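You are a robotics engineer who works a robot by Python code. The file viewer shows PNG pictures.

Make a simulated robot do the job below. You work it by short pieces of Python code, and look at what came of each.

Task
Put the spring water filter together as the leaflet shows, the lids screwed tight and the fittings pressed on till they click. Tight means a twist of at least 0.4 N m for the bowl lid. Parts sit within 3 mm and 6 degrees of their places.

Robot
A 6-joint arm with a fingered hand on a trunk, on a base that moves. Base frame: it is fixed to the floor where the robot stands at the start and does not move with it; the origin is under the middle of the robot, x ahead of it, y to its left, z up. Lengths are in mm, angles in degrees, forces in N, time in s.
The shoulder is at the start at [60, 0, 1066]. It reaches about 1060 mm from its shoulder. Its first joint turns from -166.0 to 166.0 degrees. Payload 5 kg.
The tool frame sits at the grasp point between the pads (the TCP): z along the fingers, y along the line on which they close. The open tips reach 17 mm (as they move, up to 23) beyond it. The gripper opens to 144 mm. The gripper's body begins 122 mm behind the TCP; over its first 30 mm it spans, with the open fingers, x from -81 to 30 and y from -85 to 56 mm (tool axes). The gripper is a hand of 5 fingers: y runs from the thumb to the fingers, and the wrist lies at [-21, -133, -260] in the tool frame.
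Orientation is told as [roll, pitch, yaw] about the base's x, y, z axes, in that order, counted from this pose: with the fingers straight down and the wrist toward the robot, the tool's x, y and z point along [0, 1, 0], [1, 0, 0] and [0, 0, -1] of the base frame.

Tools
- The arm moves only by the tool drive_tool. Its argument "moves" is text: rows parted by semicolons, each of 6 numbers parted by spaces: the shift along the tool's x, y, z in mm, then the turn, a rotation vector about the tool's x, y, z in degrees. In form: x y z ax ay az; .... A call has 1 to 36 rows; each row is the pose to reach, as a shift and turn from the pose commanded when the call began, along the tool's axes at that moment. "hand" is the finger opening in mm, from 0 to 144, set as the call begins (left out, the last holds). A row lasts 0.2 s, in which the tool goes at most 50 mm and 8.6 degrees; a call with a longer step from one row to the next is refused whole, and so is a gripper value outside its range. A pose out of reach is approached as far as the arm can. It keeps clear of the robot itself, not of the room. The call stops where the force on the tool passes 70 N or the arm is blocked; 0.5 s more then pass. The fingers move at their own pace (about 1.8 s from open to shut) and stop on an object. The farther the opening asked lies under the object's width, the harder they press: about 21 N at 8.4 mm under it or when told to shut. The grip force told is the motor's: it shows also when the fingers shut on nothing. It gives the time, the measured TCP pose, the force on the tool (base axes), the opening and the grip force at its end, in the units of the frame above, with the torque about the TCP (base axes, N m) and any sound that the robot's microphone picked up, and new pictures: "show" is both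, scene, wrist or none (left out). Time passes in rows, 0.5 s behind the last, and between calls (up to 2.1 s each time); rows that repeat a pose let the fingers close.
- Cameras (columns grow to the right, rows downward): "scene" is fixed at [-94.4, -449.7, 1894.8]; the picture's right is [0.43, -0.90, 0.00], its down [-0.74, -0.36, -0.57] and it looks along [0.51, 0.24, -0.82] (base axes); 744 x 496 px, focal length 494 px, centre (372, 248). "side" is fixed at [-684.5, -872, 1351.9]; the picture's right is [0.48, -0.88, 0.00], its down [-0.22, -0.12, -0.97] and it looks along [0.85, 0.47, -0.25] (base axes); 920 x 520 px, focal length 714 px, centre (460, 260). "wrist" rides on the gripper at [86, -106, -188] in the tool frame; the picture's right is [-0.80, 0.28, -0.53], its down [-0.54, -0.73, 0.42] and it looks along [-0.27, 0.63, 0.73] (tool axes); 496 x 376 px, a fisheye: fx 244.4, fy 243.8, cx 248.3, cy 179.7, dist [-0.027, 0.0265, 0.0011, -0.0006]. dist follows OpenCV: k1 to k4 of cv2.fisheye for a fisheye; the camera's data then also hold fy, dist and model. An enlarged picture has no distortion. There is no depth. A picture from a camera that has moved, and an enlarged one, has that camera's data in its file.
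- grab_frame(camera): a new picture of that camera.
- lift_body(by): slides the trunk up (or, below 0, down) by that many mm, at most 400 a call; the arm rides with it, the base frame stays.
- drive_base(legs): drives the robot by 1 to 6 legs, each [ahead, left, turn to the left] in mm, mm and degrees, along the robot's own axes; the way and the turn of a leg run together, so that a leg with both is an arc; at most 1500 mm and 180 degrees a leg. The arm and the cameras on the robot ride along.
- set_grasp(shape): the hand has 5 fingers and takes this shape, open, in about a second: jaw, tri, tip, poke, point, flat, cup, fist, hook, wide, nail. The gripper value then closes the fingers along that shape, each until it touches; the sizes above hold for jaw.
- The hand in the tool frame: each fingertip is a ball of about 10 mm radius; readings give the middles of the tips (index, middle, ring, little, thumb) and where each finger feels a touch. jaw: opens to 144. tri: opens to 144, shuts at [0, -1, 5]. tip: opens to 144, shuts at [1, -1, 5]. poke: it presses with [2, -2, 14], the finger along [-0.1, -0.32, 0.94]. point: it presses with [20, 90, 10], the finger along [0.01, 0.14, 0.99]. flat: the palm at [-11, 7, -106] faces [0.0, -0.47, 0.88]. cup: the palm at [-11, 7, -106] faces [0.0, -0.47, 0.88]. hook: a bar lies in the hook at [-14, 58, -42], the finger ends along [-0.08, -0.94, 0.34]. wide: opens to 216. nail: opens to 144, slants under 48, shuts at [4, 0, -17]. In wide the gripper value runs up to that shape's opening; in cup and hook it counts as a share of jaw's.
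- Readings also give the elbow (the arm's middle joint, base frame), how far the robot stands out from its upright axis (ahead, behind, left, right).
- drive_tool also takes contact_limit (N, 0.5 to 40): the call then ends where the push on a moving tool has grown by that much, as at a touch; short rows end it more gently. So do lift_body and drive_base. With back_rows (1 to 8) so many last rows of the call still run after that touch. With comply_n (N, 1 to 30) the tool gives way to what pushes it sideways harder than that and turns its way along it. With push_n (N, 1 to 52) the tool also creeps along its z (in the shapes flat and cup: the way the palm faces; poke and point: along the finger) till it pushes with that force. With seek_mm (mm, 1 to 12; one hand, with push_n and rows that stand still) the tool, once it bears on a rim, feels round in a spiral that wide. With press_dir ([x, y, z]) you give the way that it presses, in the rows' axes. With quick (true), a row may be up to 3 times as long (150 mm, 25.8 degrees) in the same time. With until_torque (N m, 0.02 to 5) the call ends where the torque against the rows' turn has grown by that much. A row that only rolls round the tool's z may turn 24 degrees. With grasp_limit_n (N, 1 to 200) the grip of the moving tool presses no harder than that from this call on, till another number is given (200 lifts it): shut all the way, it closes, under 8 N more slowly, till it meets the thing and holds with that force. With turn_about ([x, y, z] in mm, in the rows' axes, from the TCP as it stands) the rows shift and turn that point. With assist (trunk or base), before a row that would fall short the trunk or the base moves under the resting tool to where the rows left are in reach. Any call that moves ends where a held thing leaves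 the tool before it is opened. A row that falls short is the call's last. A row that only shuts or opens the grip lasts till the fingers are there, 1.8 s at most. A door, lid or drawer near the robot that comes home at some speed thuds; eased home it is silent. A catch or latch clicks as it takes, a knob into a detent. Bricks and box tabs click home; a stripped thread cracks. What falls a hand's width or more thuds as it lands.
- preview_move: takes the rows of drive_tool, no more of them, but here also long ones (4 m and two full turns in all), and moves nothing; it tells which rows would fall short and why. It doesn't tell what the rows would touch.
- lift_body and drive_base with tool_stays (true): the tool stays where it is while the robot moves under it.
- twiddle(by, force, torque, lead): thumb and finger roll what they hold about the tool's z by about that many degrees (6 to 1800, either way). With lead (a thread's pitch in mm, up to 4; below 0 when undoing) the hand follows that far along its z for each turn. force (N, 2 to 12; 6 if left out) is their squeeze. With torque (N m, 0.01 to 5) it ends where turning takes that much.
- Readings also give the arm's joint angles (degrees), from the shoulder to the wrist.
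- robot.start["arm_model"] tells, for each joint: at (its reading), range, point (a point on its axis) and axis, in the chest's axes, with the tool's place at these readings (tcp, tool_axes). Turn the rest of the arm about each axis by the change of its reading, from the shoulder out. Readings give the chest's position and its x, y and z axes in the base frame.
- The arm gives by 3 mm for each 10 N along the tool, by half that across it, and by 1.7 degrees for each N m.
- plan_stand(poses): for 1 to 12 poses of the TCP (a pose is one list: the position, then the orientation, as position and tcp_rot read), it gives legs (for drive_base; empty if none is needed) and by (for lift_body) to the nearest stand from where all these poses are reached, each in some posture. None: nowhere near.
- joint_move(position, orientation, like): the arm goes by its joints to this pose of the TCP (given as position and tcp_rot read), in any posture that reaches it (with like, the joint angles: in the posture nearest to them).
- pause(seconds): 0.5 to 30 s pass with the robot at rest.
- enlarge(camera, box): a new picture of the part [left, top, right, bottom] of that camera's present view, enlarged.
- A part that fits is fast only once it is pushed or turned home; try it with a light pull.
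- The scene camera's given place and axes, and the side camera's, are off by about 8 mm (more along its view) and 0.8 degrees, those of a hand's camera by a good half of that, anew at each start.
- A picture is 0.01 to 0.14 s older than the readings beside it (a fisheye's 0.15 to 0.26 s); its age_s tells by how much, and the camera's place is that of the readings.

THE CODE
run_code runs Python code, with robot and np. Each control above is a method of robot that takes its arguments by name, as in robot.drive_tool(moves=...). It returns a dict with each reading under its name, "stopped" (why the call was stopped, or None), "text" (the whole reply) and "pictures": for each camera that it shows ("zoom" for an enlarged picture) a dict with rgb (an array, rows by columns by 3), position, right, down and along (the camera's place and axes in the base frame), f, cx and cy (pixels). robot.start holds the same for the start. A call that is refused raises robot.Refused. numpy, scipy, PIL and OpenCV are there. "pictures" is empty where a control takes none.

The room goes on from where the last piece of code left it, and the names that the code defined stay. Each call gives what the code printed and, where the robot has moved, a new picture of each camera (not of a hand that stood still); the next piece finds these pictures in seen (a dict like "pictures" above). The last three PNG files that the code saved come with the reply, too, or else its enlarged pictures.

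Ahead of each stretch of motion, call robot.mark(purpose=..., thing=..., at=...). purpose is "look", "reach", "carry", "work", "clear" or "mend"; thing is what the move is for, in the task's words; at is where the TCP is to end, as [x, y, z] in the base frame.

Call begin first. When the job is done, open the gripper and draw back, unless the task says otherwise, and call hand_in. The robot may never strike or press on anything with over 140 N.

Request:
begin()

```text
The code runs in /workdir/runs/start0.
t: 0.0
position: [295.1, -292.7, 1142.5]
tcp_rot: [0.0, 0.0, -0.1]
contact_force: [0.5, 0.2, 0.8]
wrist_torque: [0.02, -0.01, 0.0]
opening: 144.0
grip_force: 0.0
shape: jaw
fingertips: [[8.7, 81.0, 5.7], [-16.0, 81.8, 6.5], [-38.2, 82.7, -0.5], [-60.6, 80.2, -26.2], [-0.4, -83.3, 3.6]]
joint angles: [71.8, -19.6, 0.0, 116.2, 10.8, 87.8, -104.9]
elbow: [32.5, 75.9, 1411.7]
trunk travel left (down, up): [-475.0, 115.0]
robot x, y, heading: [1.0, -2.4, 0.3]
stands out: [404.0, 319.0, 319.0, 381.0]
chest position: [0.7, 0.4, 1065.0]
chest axes: [[1.0, 0.0, 0.0001], [0.0, 1.0, 0.0001], [-0.0001, -0.0001, 1.0]]
at 0 s; pictures: scene, wrist, side
```

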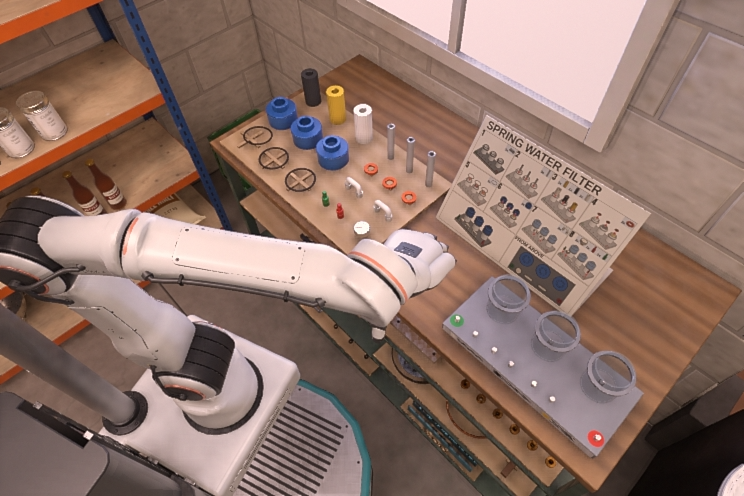

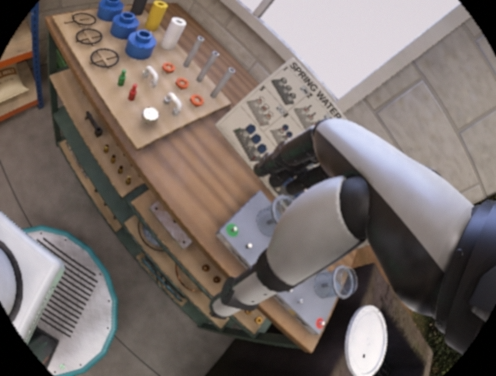

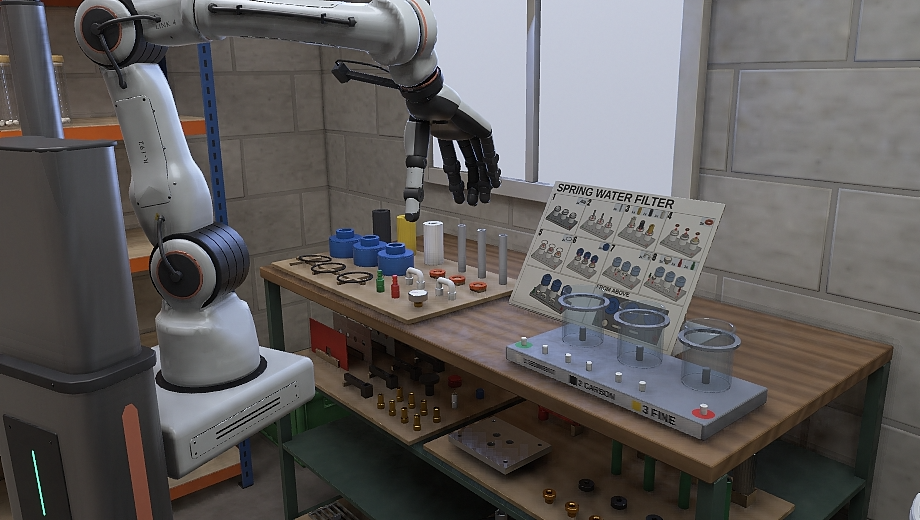

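```python
from PIL import Image
print(robot.start.keys())
print(robot.start['arm_model'])
r=robot.enlarge(camera='scene',box=[430,105,660,320])
Image.fromarray(r['pictures']['zoom']['rgb']).save('a.png')
print(r['pictures']['zoom']['rgb'].shape, r['text'])
r=robot.enlarge(camera='side',box=[500,170,740,340])
Image.fromarray(r['pictures']['zoom']['rgb']).save('b.png')
```

```text
dict_keys(['stopped', 'text', 't', 'position', 'tcp_rot', 'contact_force', 'wrist_torque', 'opening', 'grip_force', 'shape', 'fingertips', 'joint angles', 'elbow', 'trunk travel left (down, up)', 'robot x, y, heading', 'stands out', 'chest position', 'chest axes', 'pictures', 'arm_model'])
{'at': [71.79, -19.63, 0.0, 116.19, 10.77, 87.83, -104.9], 'range': [[-164.0, 164.0], [-84.0, 118.0], [0.0, 0.0], [2.0, 147.0], [-164.0, 164.0], [-164.0, 164.0], [-172.0, 172.0]], 'point': [[60.1, 0.1, -171.4], [60.1, 0.1, 0.2], [48.9, 34.0, 100.2], [34.5, 78.1, 346.5], [76.6, -50.1, 370.5], [163.3, -313.3, 338.6], [205.4, -313.4, 282.7]], 'axis': [[-0.0001, -0.0001, -1.0], [0.9499, 0.3126, -0.0001], [0.0, 0.0, 0.0], [0.9499, 0.3126, -0.0001], [0.3105, -0.9437, -0.1141], [0.9692, -0.2236, 0.1036], [0.6014, -0.0007, -0.799]], 'slides': [False, False, False, False, False, False, False], 'tcp': [296.5, -292.2, 78.4], 'tool_axes': [[0.001, 1.0, -0.0001], [1.0, -0.001, -0.0006], [-0.0006, -0.0001, -1.0]]}
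(496, 744, 3) 2.31 times; it has an f, cx and cy of its own
at 0 s; pictures: a.png, b.png
```

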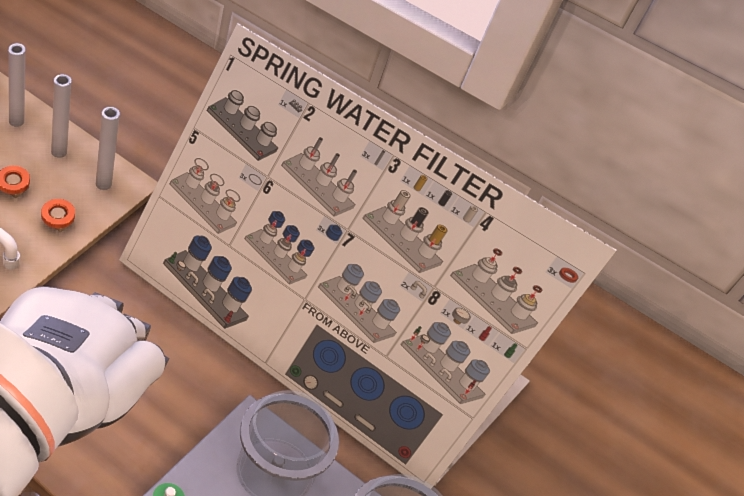

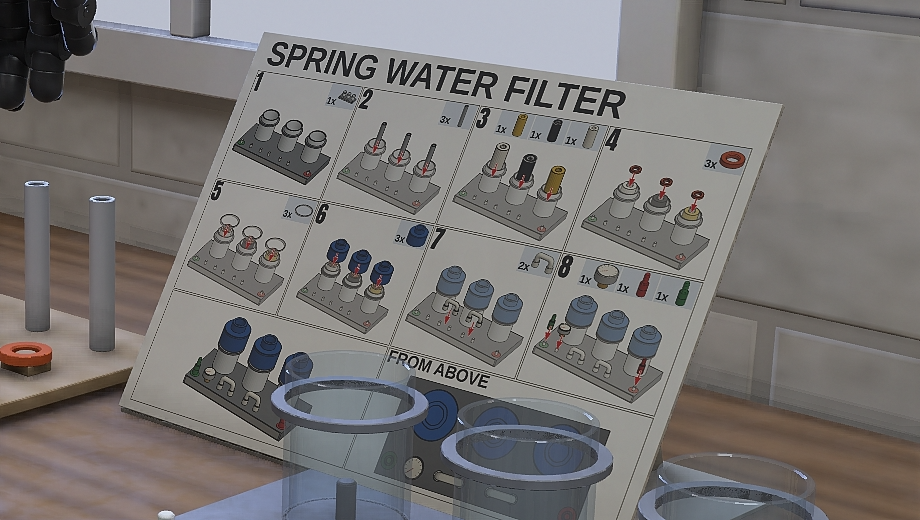

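```python
def Z(cam,box,name):
    r=robot.enlarge(camera=cam,box=box)
    z=r['pictures']['zoom']
    Image.fromarray(z['rgb']).save(name)
    return z
Z('side',[540,185,660,253],'a.png')
Z('side',[610,195,730,263],'b.png')
Z('side',[520,225,640,293],'c.png')
```

```text
at 0 s; pictures: a.png, b.png, c.png
```

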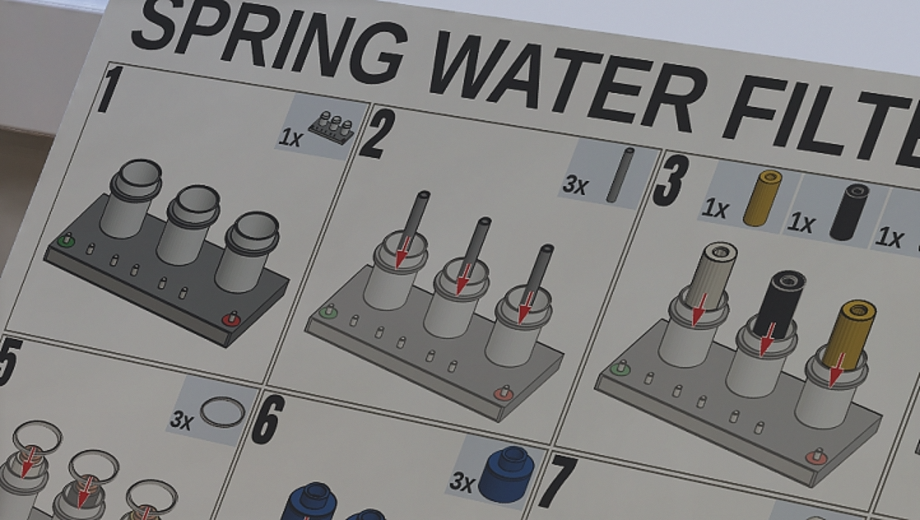

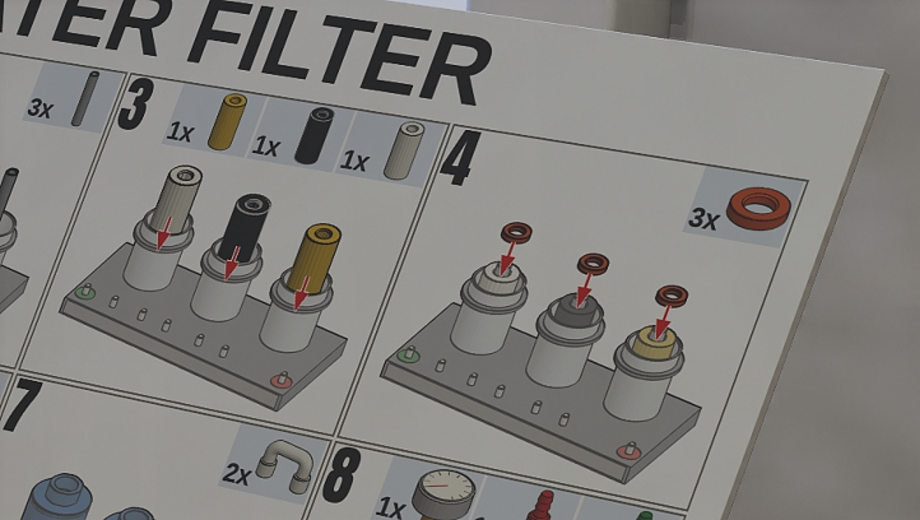

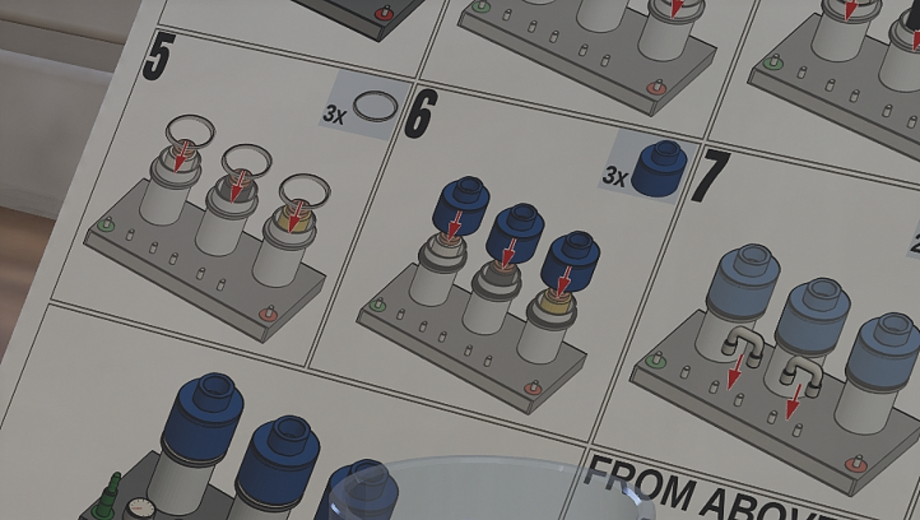

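```python
Z('side',[590,238,710,306],'a.png')
Z('scene',[490,225,610,305],'b.png')
Z('scene',[440,185,560,265],'c.png')
```

```text
at 0 s; pictures: a.png, b.png, c.png
```

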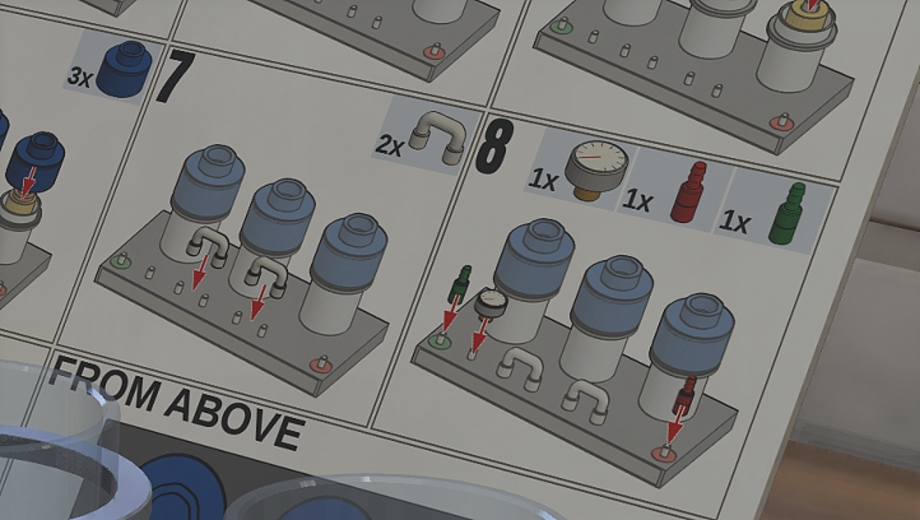

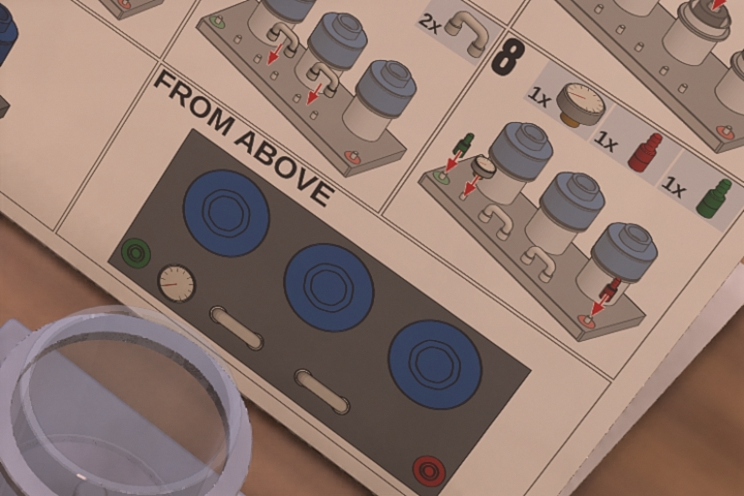

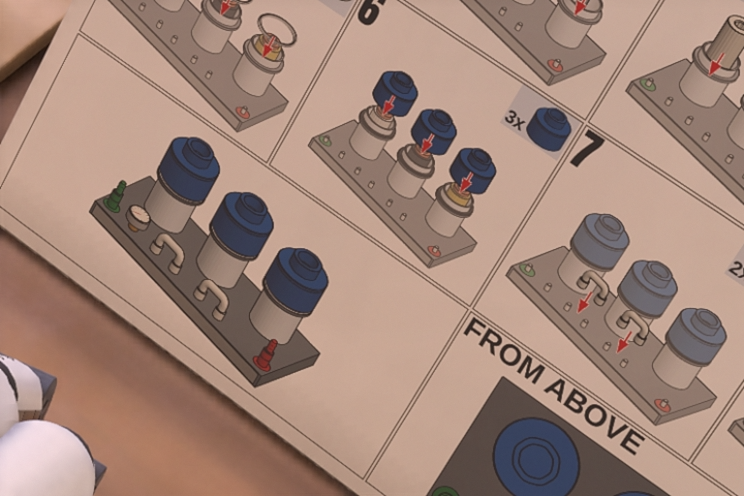

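```python
Z('scene',[220,55,460,245],'a.png')
Z('side',[275,195,525,335],'b.png')
Z('side',[495,280,785,445],'c.png')
```

```text
at 0 s; pictures: a.png, b.png, c.png
```

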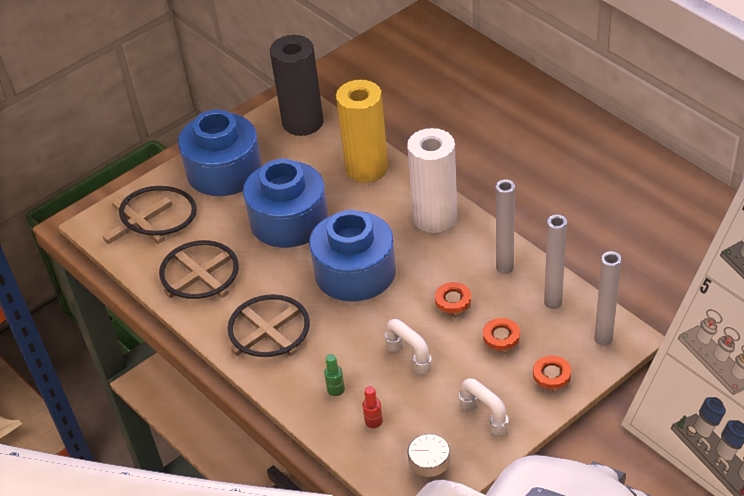

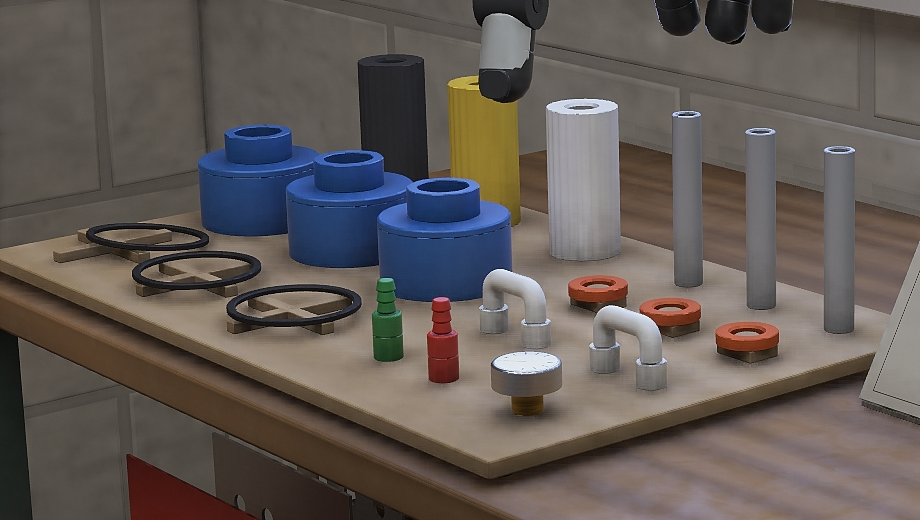

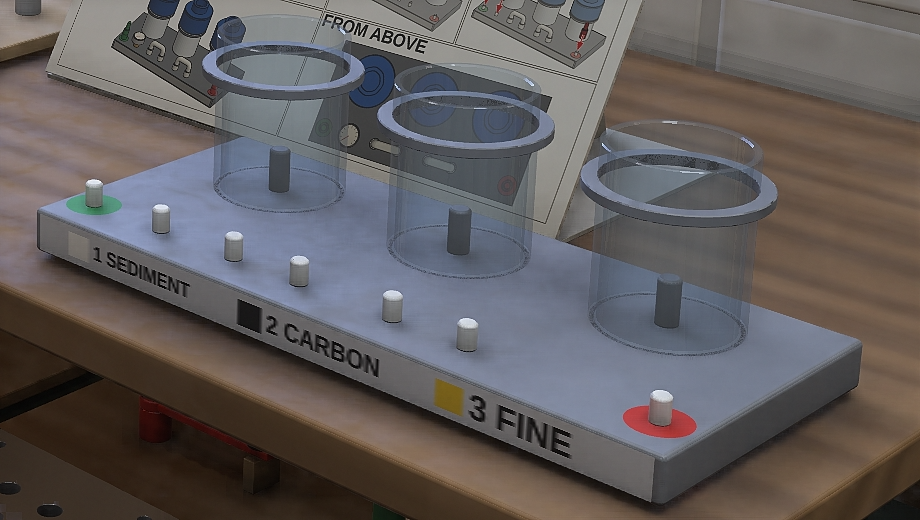

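```python
import numpy as np, cv2
from scipy.spatial.transform import Rotation as Rot
from scipy.optimize import least_squares
np.set_printoptions(precision=2,suppress=True,linewidth=160)
P0=robot.start['pictures']
for k,v in P0.items():
    print(k,{a:(b if a!='rgb' else b.shape) for a,b in v.items()})
z=Z('scene',[220,55,460,245],'a.png'); print({a:(b if a!='rgb' else b.shape) for a,b in z.items()})
zA=z
zB=Z('side',[275,195,525,335],'b.png'); print({a:(b if a!='rgb' else b.shape) for a,b in zB.items()})
zC=Z('side',[495,280,785,445],'c.png')
zD=Z('scene',[430,265,660,465],'d.png')
zW=Z('wrist',[40,0,240,150],'e.png'); print({a:(b if a!='rgb' else b.shape) for a,b in zW.items()})
def ray(c,u,v):
    d=np.array(c['along'])+np.array(c['right'])*(u-c['cx'])/c['f']+np.array(c['down'])*(v-c['cy'])/c['f']
    return np.array(c['position'],float),d/np.linalg.norm(d)
def tri(rs):
    A=np.zeros((3,3));b=np.zeros(3)
    for o,d in rs:
        M=np.eye(3)-np.outer(d,d);A+=M;b+=M@o
    p=np.linalg.solve(A,b)
    return p,[round(float(np.linalg.norm(np.cross(p-o,d))),1) for o,d in rs]
for n,a,b in [('tube1',(505,186),(686,114)),('tube2',(557,221),(760,131)),('tube3',(611,258),(839,150)),('white',(431,143),(582,105)),('black',(292,47),(391,60)),('lid3',(349,225),(443,186)),('gauge',(428,451),(526,362)),('red',(369,389),(441,299)),('w3',(552,369),(747,331)),('or3',(268,325),(293,304))]:
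    print(n,*tri([ray(zA,*a),ray(zB,*b)]))
```

```text
scene {'position': array([ -94.4, -449.7, 1894.8]), 'right': array([ 0.43, -0.9 ,  0.  ]), 'down': array([-0.74, -0.36, -0.57]), 'along': array([ 0.51,  0.24, -0.82]), 'f': 494.0, 'cx': 372.0, 'cy': 248.0, 'age_s': 0.024, 'rgb': (496, 744, 3)}
wrist {'position': array([ 190.6, -206.6, 1331.8]), 'right': array([ 0.28, -0.8 ,  0.53]), 'down': array([-0.73, -0.54, -0.42]), 'along': array([ 0.63, -0.27, -0.73]), 'f': 244.4, 'cx': 248.3, 'cy': 179.7, 'fy': 243.8, 'dist': array([-0.03,  0.03,  0.  , -0.  ]), 'model': 'fisheye', 'age_s': 0.18, 'rgb': (376, 496, 3)}
side {'position': array([-684.5, -872. , 1351.9]), 'right': array([ 0.48, -0.88,  0.  ]), 'down': array([-0.22, -0.12, -0.97]), 'along': array([ 0.85,  0.47, -0.25]), 'f': 714.3, 'cx': 460.0, 'cy': 260.0, 'age_s': 0.035, 'rgb': (520, 920, 3)}
{'position': array([ -94.4, -449.7, 1894.8]), 'right': array([ 0.43, -0.9 ,  0.  ]), 'down': array([-0.74, -0.36, -0.57]), 'along': array([ 0.51,  0.24, -0.82]), 'f': 1289.6, 'cx': 455.5, 'cy': 503.8, 'age_s': 0.024, 'rgb': (496, 744, 3)}
{'position': array([-684.5, -872. , 1351.9]), 'right': array([ 0.48, -0.88,  0.  ]), 'down': array([-0.22, -0.12, -0.97]), 'along': array([ 0.85,  0.47, -0.25]), 'f': 2628.8, 'cx': 680.8, 'cy': 241.6, 'age_s': 0.035, 'rgb': (520, 920, 3)}
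{'position': array([ 190.6, -206.6, 1331.8]), 'right': array([ 0.28, -0.8 ,  0.53]), 'down': array([-0.73, -0.54, -0.42]), 'along': array([ 0.63, -0.27, -0.73]), 'f': 326.5, 'cx': 506.9, 'cy': 487.0, 'age_s': 0.18, 'rgb': (496, 496, 3)}
tube1 [842.12 -46.97 988.11] [9.6, 9.6]
tube2 [ 817.48 -115.47  988.47] [9.5, 9.5]
tube3 [ 793.14 -183.74  988.08] [9.1, 9.1]
white [881.12  57.57 976.53] [10.0, 10.0]
black [962.   276.01 974.89] [11.1, 11.1]
lid3 [769.8  101.   935.67] [10.6, 10.6]
gauge [564.36 -93.38 895.6 ] [10.3, 10.3]
red [594.43 -14.25 915.25] [10.4, 10.4]
w3 [ 721.66 -157.24  883.21] [10.3, 10.3]
or3 [653.65 141.76 875.21] [11.5, 11.5]
at 0 s; pictures: c.png, d.png, e.png
```

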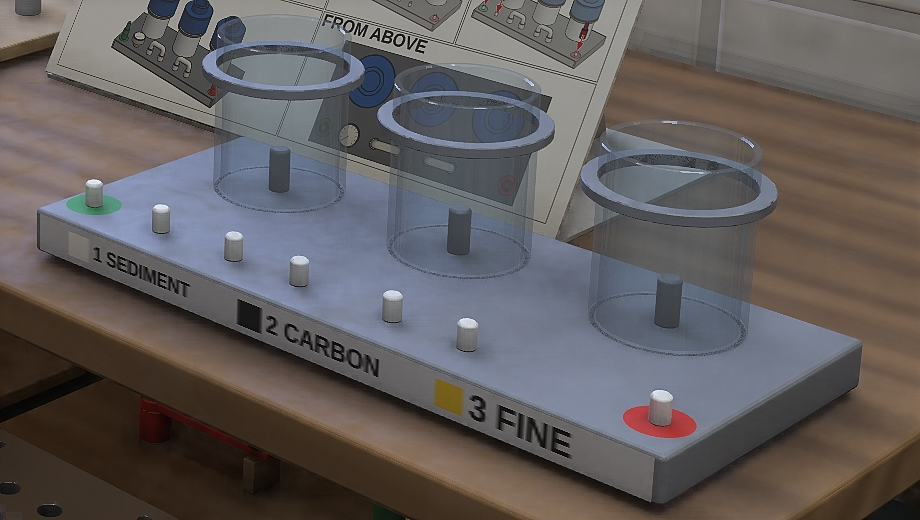

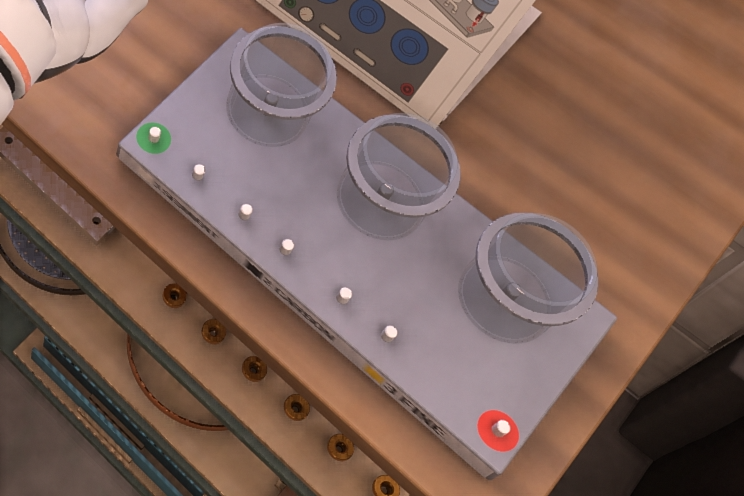

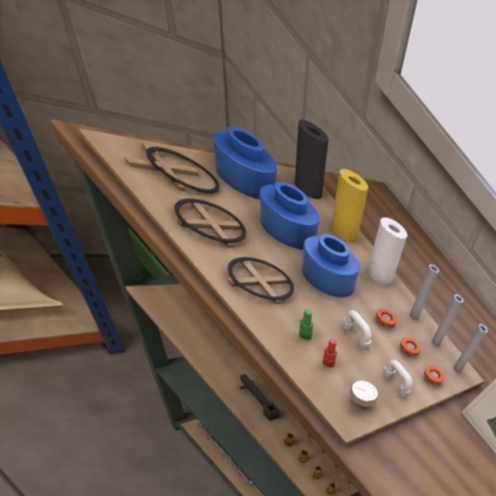

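```python
np.set_printoptions(precision=4,suppress=True,linewidth=160)
for k,v in P0.items(): print(k,v['right'],v['down'],v['along'])
def zoom(cam,box):
    return robot.enlarge(camera=cam,box=[float(b) for b in box])['pictures']['zoom']
z=zoom('scene',[300,100,424,182]); print(z['rgb'].shape,z['f'],z['cx'],z['cy'])
z=zoom('scene',[300,100,423,182]); print(z['rgb'].shape,z['f'],z['cx'],z['cy'])
z=zoom('side',[300,200,453,286]); print(z['rgb'].shape,z['f'],z['cx'],z['cy'])
z=zoom('wrist',[100,50,162,112]); print(z['rgb'].shape,z['f'],z['cx'],z['cy'],z['along'])
z=zoom('wrist',[200,150,283,212]); print(z['rgb'].shape,z['f'],z['cx'],z['cy'],z['along'])
import time
t=time.time(); z=zoom('side',[300,200,453,286]); print(time.time()-t)
```

```text
scene [ 0.4319 -0.9019  0.    ] [-0.7428 -0.3558 -0.5671] [ 0.5115  0.245  -0.8236]
wrist [ 0.2836 -0.7969  0.5334] [-0.7267 -0.5416 -0.4226] [ 0.6256 -0.2678 -0.7327]
side [ 0.4821 -0.8761  0.    ] [-0.2218 -0.122  -0.9674] [ 0.8476  0.4663 -0.2532]
(496, 744, 3) 2964.1 432.0 890.0
(496, 744, 3) 2988.2 435.5 895.2
(520, 920, 3) 4295.4 962.1 362.2
(496, 496, 3) 1204.2 954.7 846.7 [ 0.6256 -0.2678 -0.7327]
(496, 496, 3) 1435.3 289.3 239.8 [ 0.6256 -0.2678 -0.7327]
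0.4483633041381836
at 0 s; pictures: 021_zoom.png, 022_zoom.png, 023_zoom.png
```

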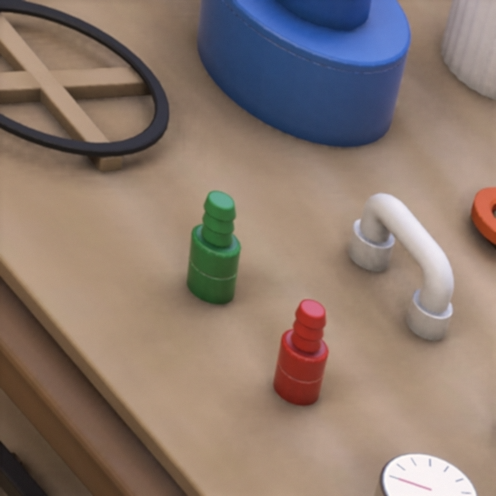

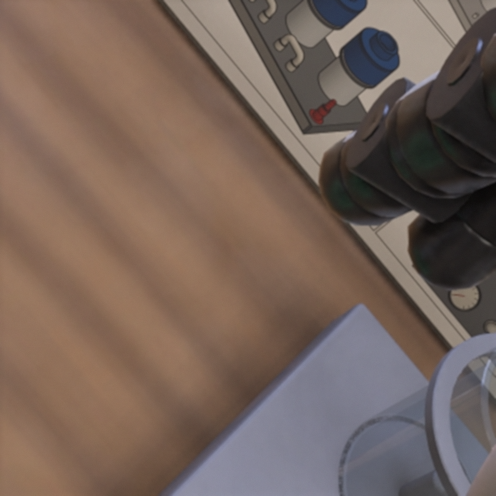

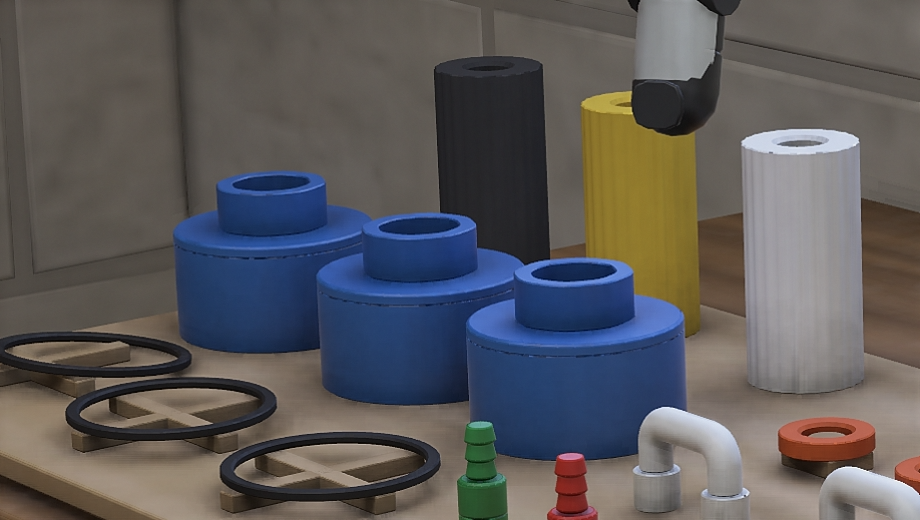

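```python
import os,pickle
from PIL import ImageDraw
def mosaic(cam,box,S=6):
    base=robot.grab_frame(camera=cam)['pictures'][cam]
    H,W=base['rgb'].shape[:2]
    tw,th=W/S,H/S
    l,t,r,b=box
    out=np.zeros((int((b-t)*S),int((r-l)*S),3),np.uint8)
    c={k:base[k] for k in ['position','right','down','along']}
    c['f']=base['f']*S; c['cx']=(base['cx']-l)*S; c['cy']=(base['cy']-t)*S
    y=t
    while y<b:
        x=l
        while x<r:
            x0=min(x,W-tw);y0=min(y,H-th)
            z=zoom(cam,[x0,y0,x0+tw,y0+th])
            s=c['f']/z['f']
            # continuous coords: pixel i covers [i,i+1]
            M=np.array([[s,0,c['cx']-s*z['cx']+0.5*s-0.5],[0,s,c['cy']-s*z['cy']+0.5*s-0.5]])
            w=cv2.warpAffine(z['rgb'],M,(out.shape[1],out.shape[0]),flags=cv2.INTER_LINEAR)
            m=np.zeros(z['rgb'].shape[:2],np.uint8);m[2:-2,2:-2]=255
            m=cv2.warpAffine(m,M,(out.shape[1],out.shape[0]),flags=cv2.INTER_NEAREST)>0
            out[m]=w[m]
            x+=tw-2
        y+=th-2
    c['rgb']=out
    return c
MS=mosaic('scene',[205,50,690,490])
MD=mosaic('side',[255,100,860,490])
pickle.dump((MS,MD),open('m0.pkl','wb'))
def crop(c,box,name,scale=1,grid=100,pts=None,gain=1):
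    l,t,r,b=[int(v) for v in box]
    a=c['rgb'] if isinstance(c,dict) else c
    if gain!=1: a=(255*(a/255.)**(1/gain)).astype(np.uint8)
    im=Image.fromarray(a).crop((l,t,r,b)).resize((int((r-l)*scale),int((b-t)*scale)),Image.BICUBIC)
    d=ImageDraw.Draw(im)
    if grid:
        for x in range((l//grid+1)*grid,r,grid):
            d.line([((x-l)*scale,0),((x-l)*scale,8)],fill=(255,255,0)); d.text(((x-l)*scale+2,8),str(x),fill=(255,255,0))
        for y in range((t//grid+1)*grid,b,grid):
            d.line([(0,(y-t)*scale),(8,(y-t)*scale)],fill=(255,255,0)); d.text((10,(y-t)*scale-5),str(y),fill=(255,255,0))
    if pts is not None:
        for p in pts:
            x,y=(p[0]-l)*scale,(p[1]-t)*scale
            d.ellipse([x-1,y-1,x+1,y+1],fill=(0,255,0))
    if name: im.save(name)
    return im
print(MS['rgb'].shape,MD['rgb'].shape)
crop(MS,[0,50,1500,1250],'a.png',0.8)
crop(MS,[1380,1280,2700,2500],'b.png',0.9)
crop(MD,[80,550,1600,1400],'c.png',0.9)
```

```text
(2640, 2910, 3) (2340, 3630, 3)
at 0 s; pictures: a.png, b.png, c.png
```

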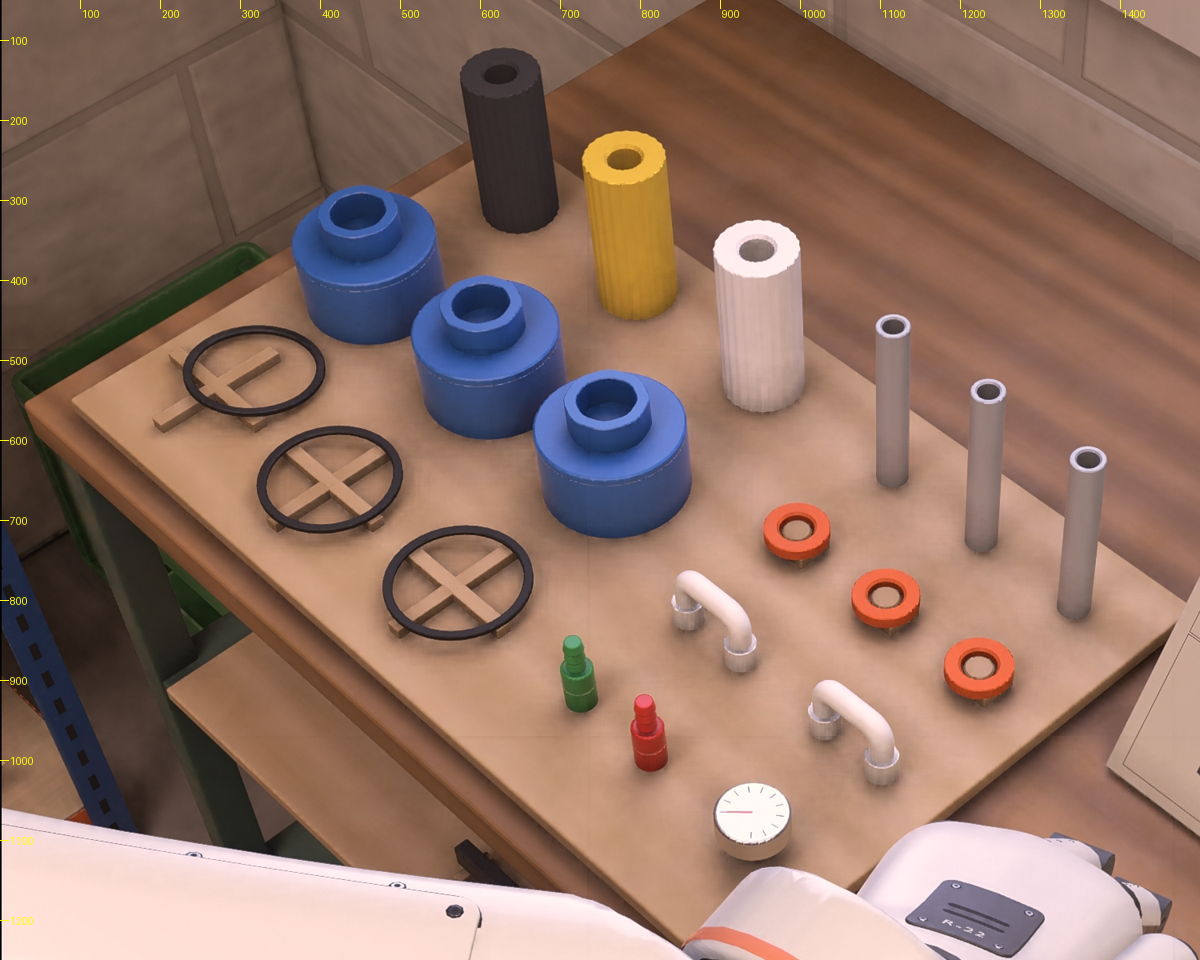

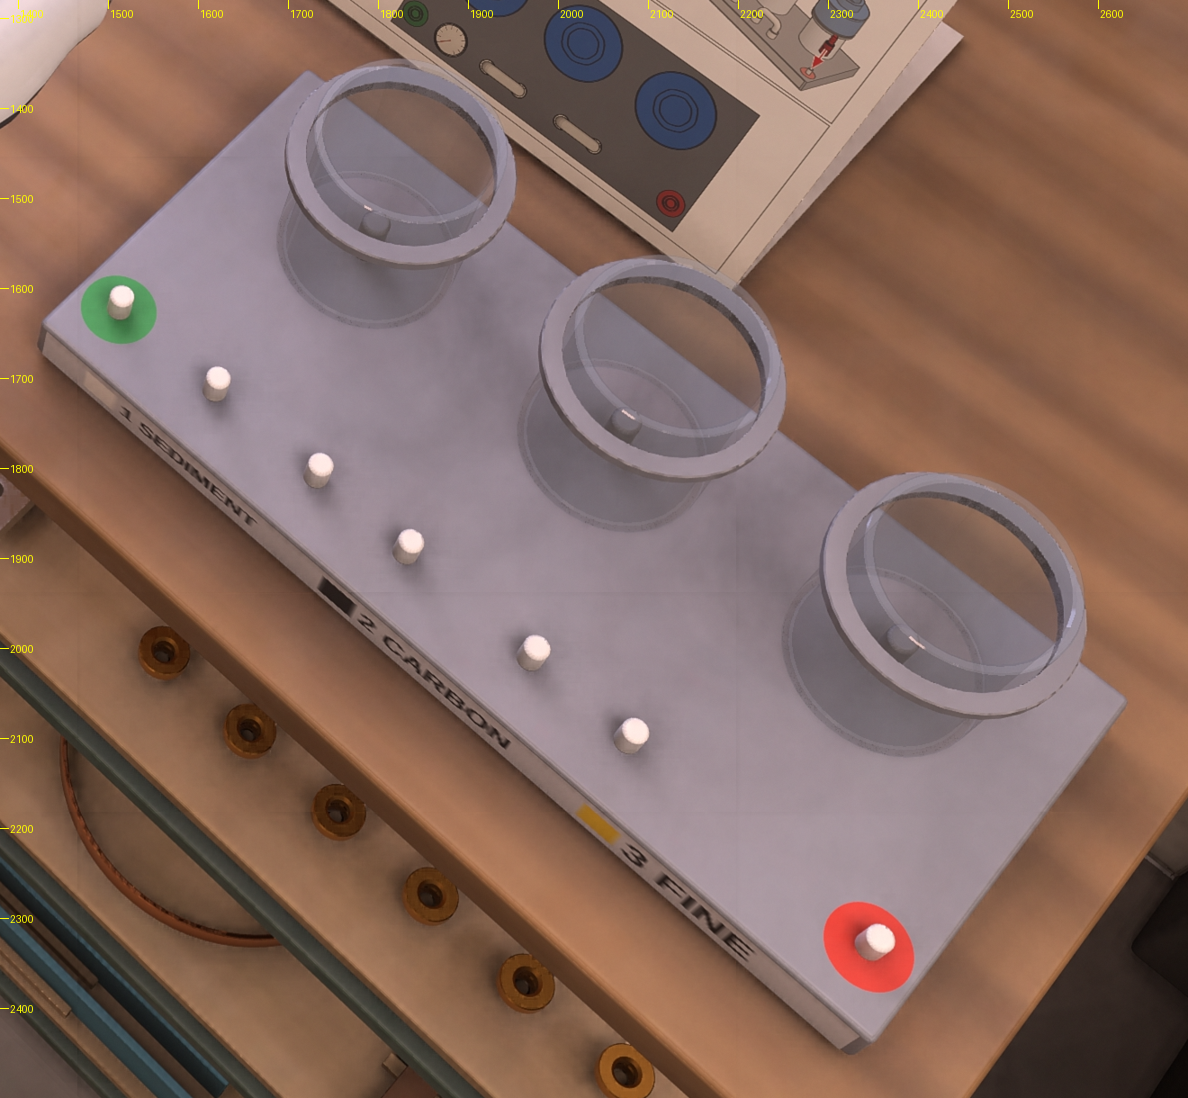

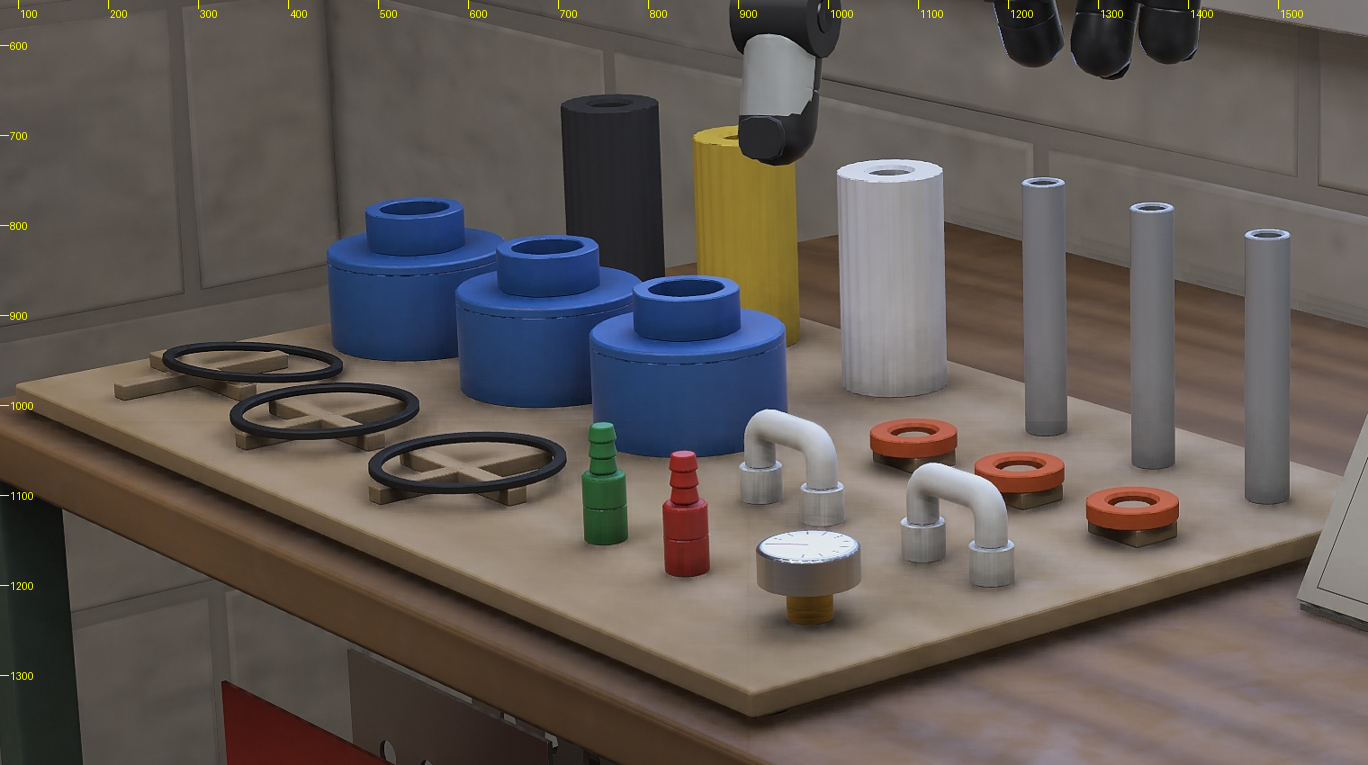

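```python
crop(MD,[1450,1080,3150,2080],'a.png',0.85)
crop(MD,[150,880,760,1140],'b.png',2,50,gain=1.5)
crop(MD,[1850,1100,3000,1800],'c.png',1.25,100,gain=1.3)
```

```text
at 0 s; pictures: a.png, b.png, c.png
```

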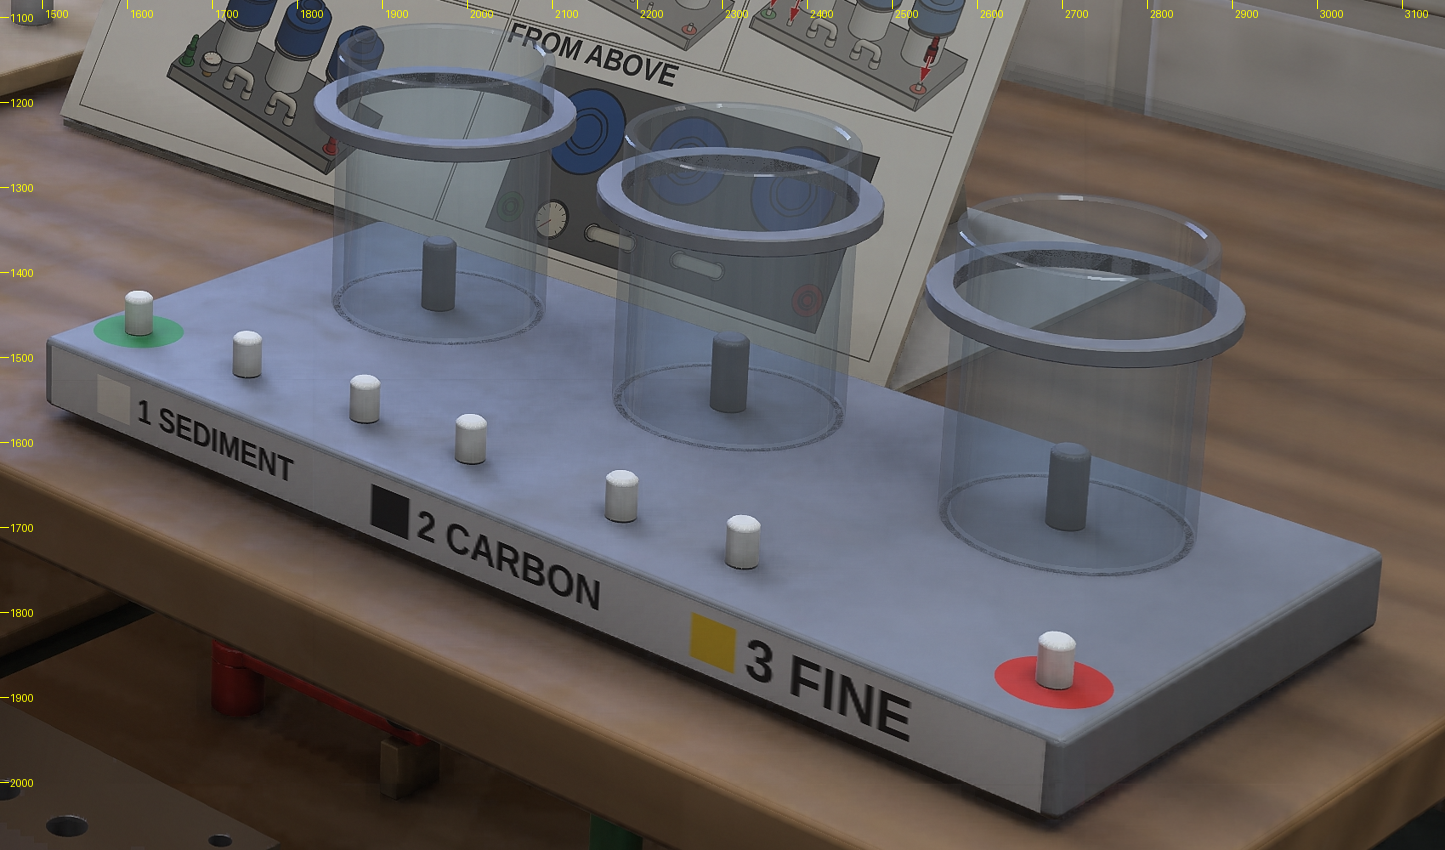

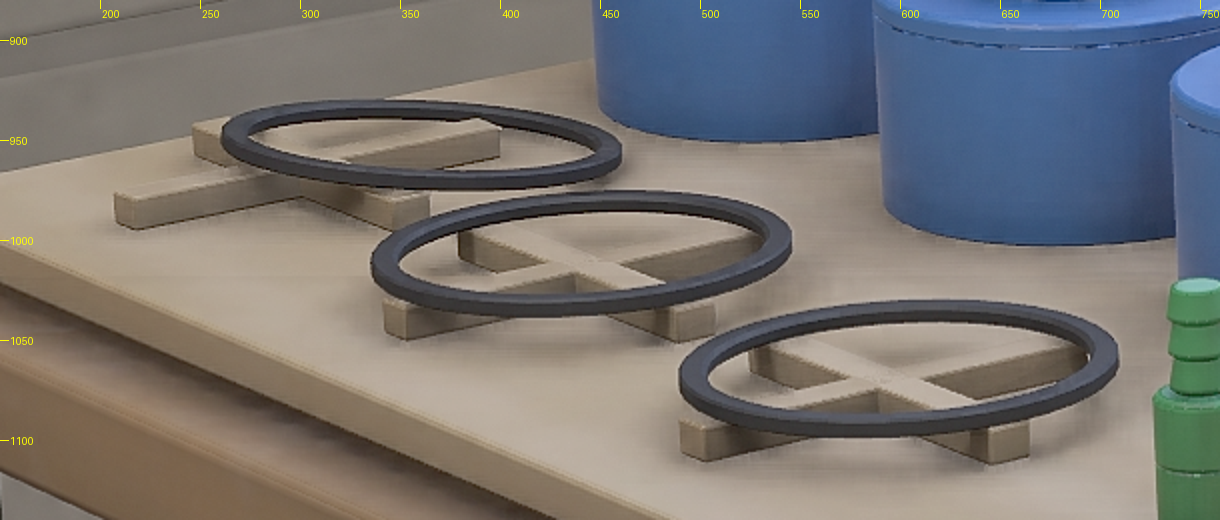

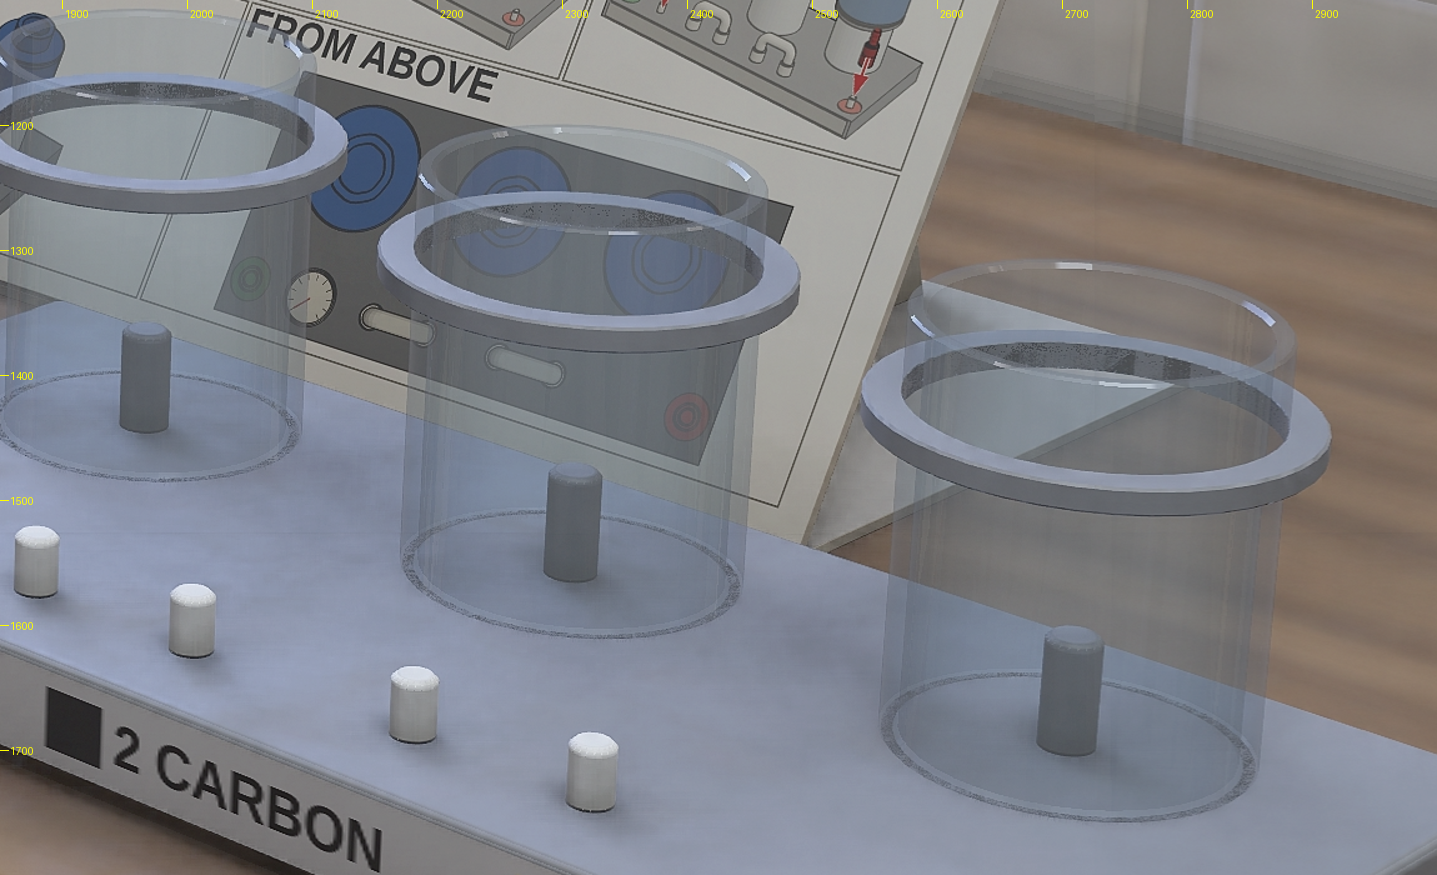

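```python
W0a=zoom('wrist',[110,25,240,135]); W0b=zoom('wrist',[205,205,285,285]); W0c=zoom('wrist',[285,260,365,340]); W0d=zoom('wrist',[60,0,180,80])
ims=[crop(w,[0,0,496,496],None,1.5,50) for w in (W0a,W0b,W0c,W0d)]
def hcat(ims,name):
    o=Image.new('RGB',(sum(i.width for i in ims),max(i.height for i in ims)));x=0
    for i in ims: o.paste(i,(x,0));x+=i.width
    o.save(name)
hcat([ims[0],ims[3]],'a.png');hcat(ims[1:3],'b.png')
crop(MD,[850,450,1500,780],'c.png',2,50,gain=1.8)
```

```text
at 0 s; pictures: a.png, b.png, c.png
```

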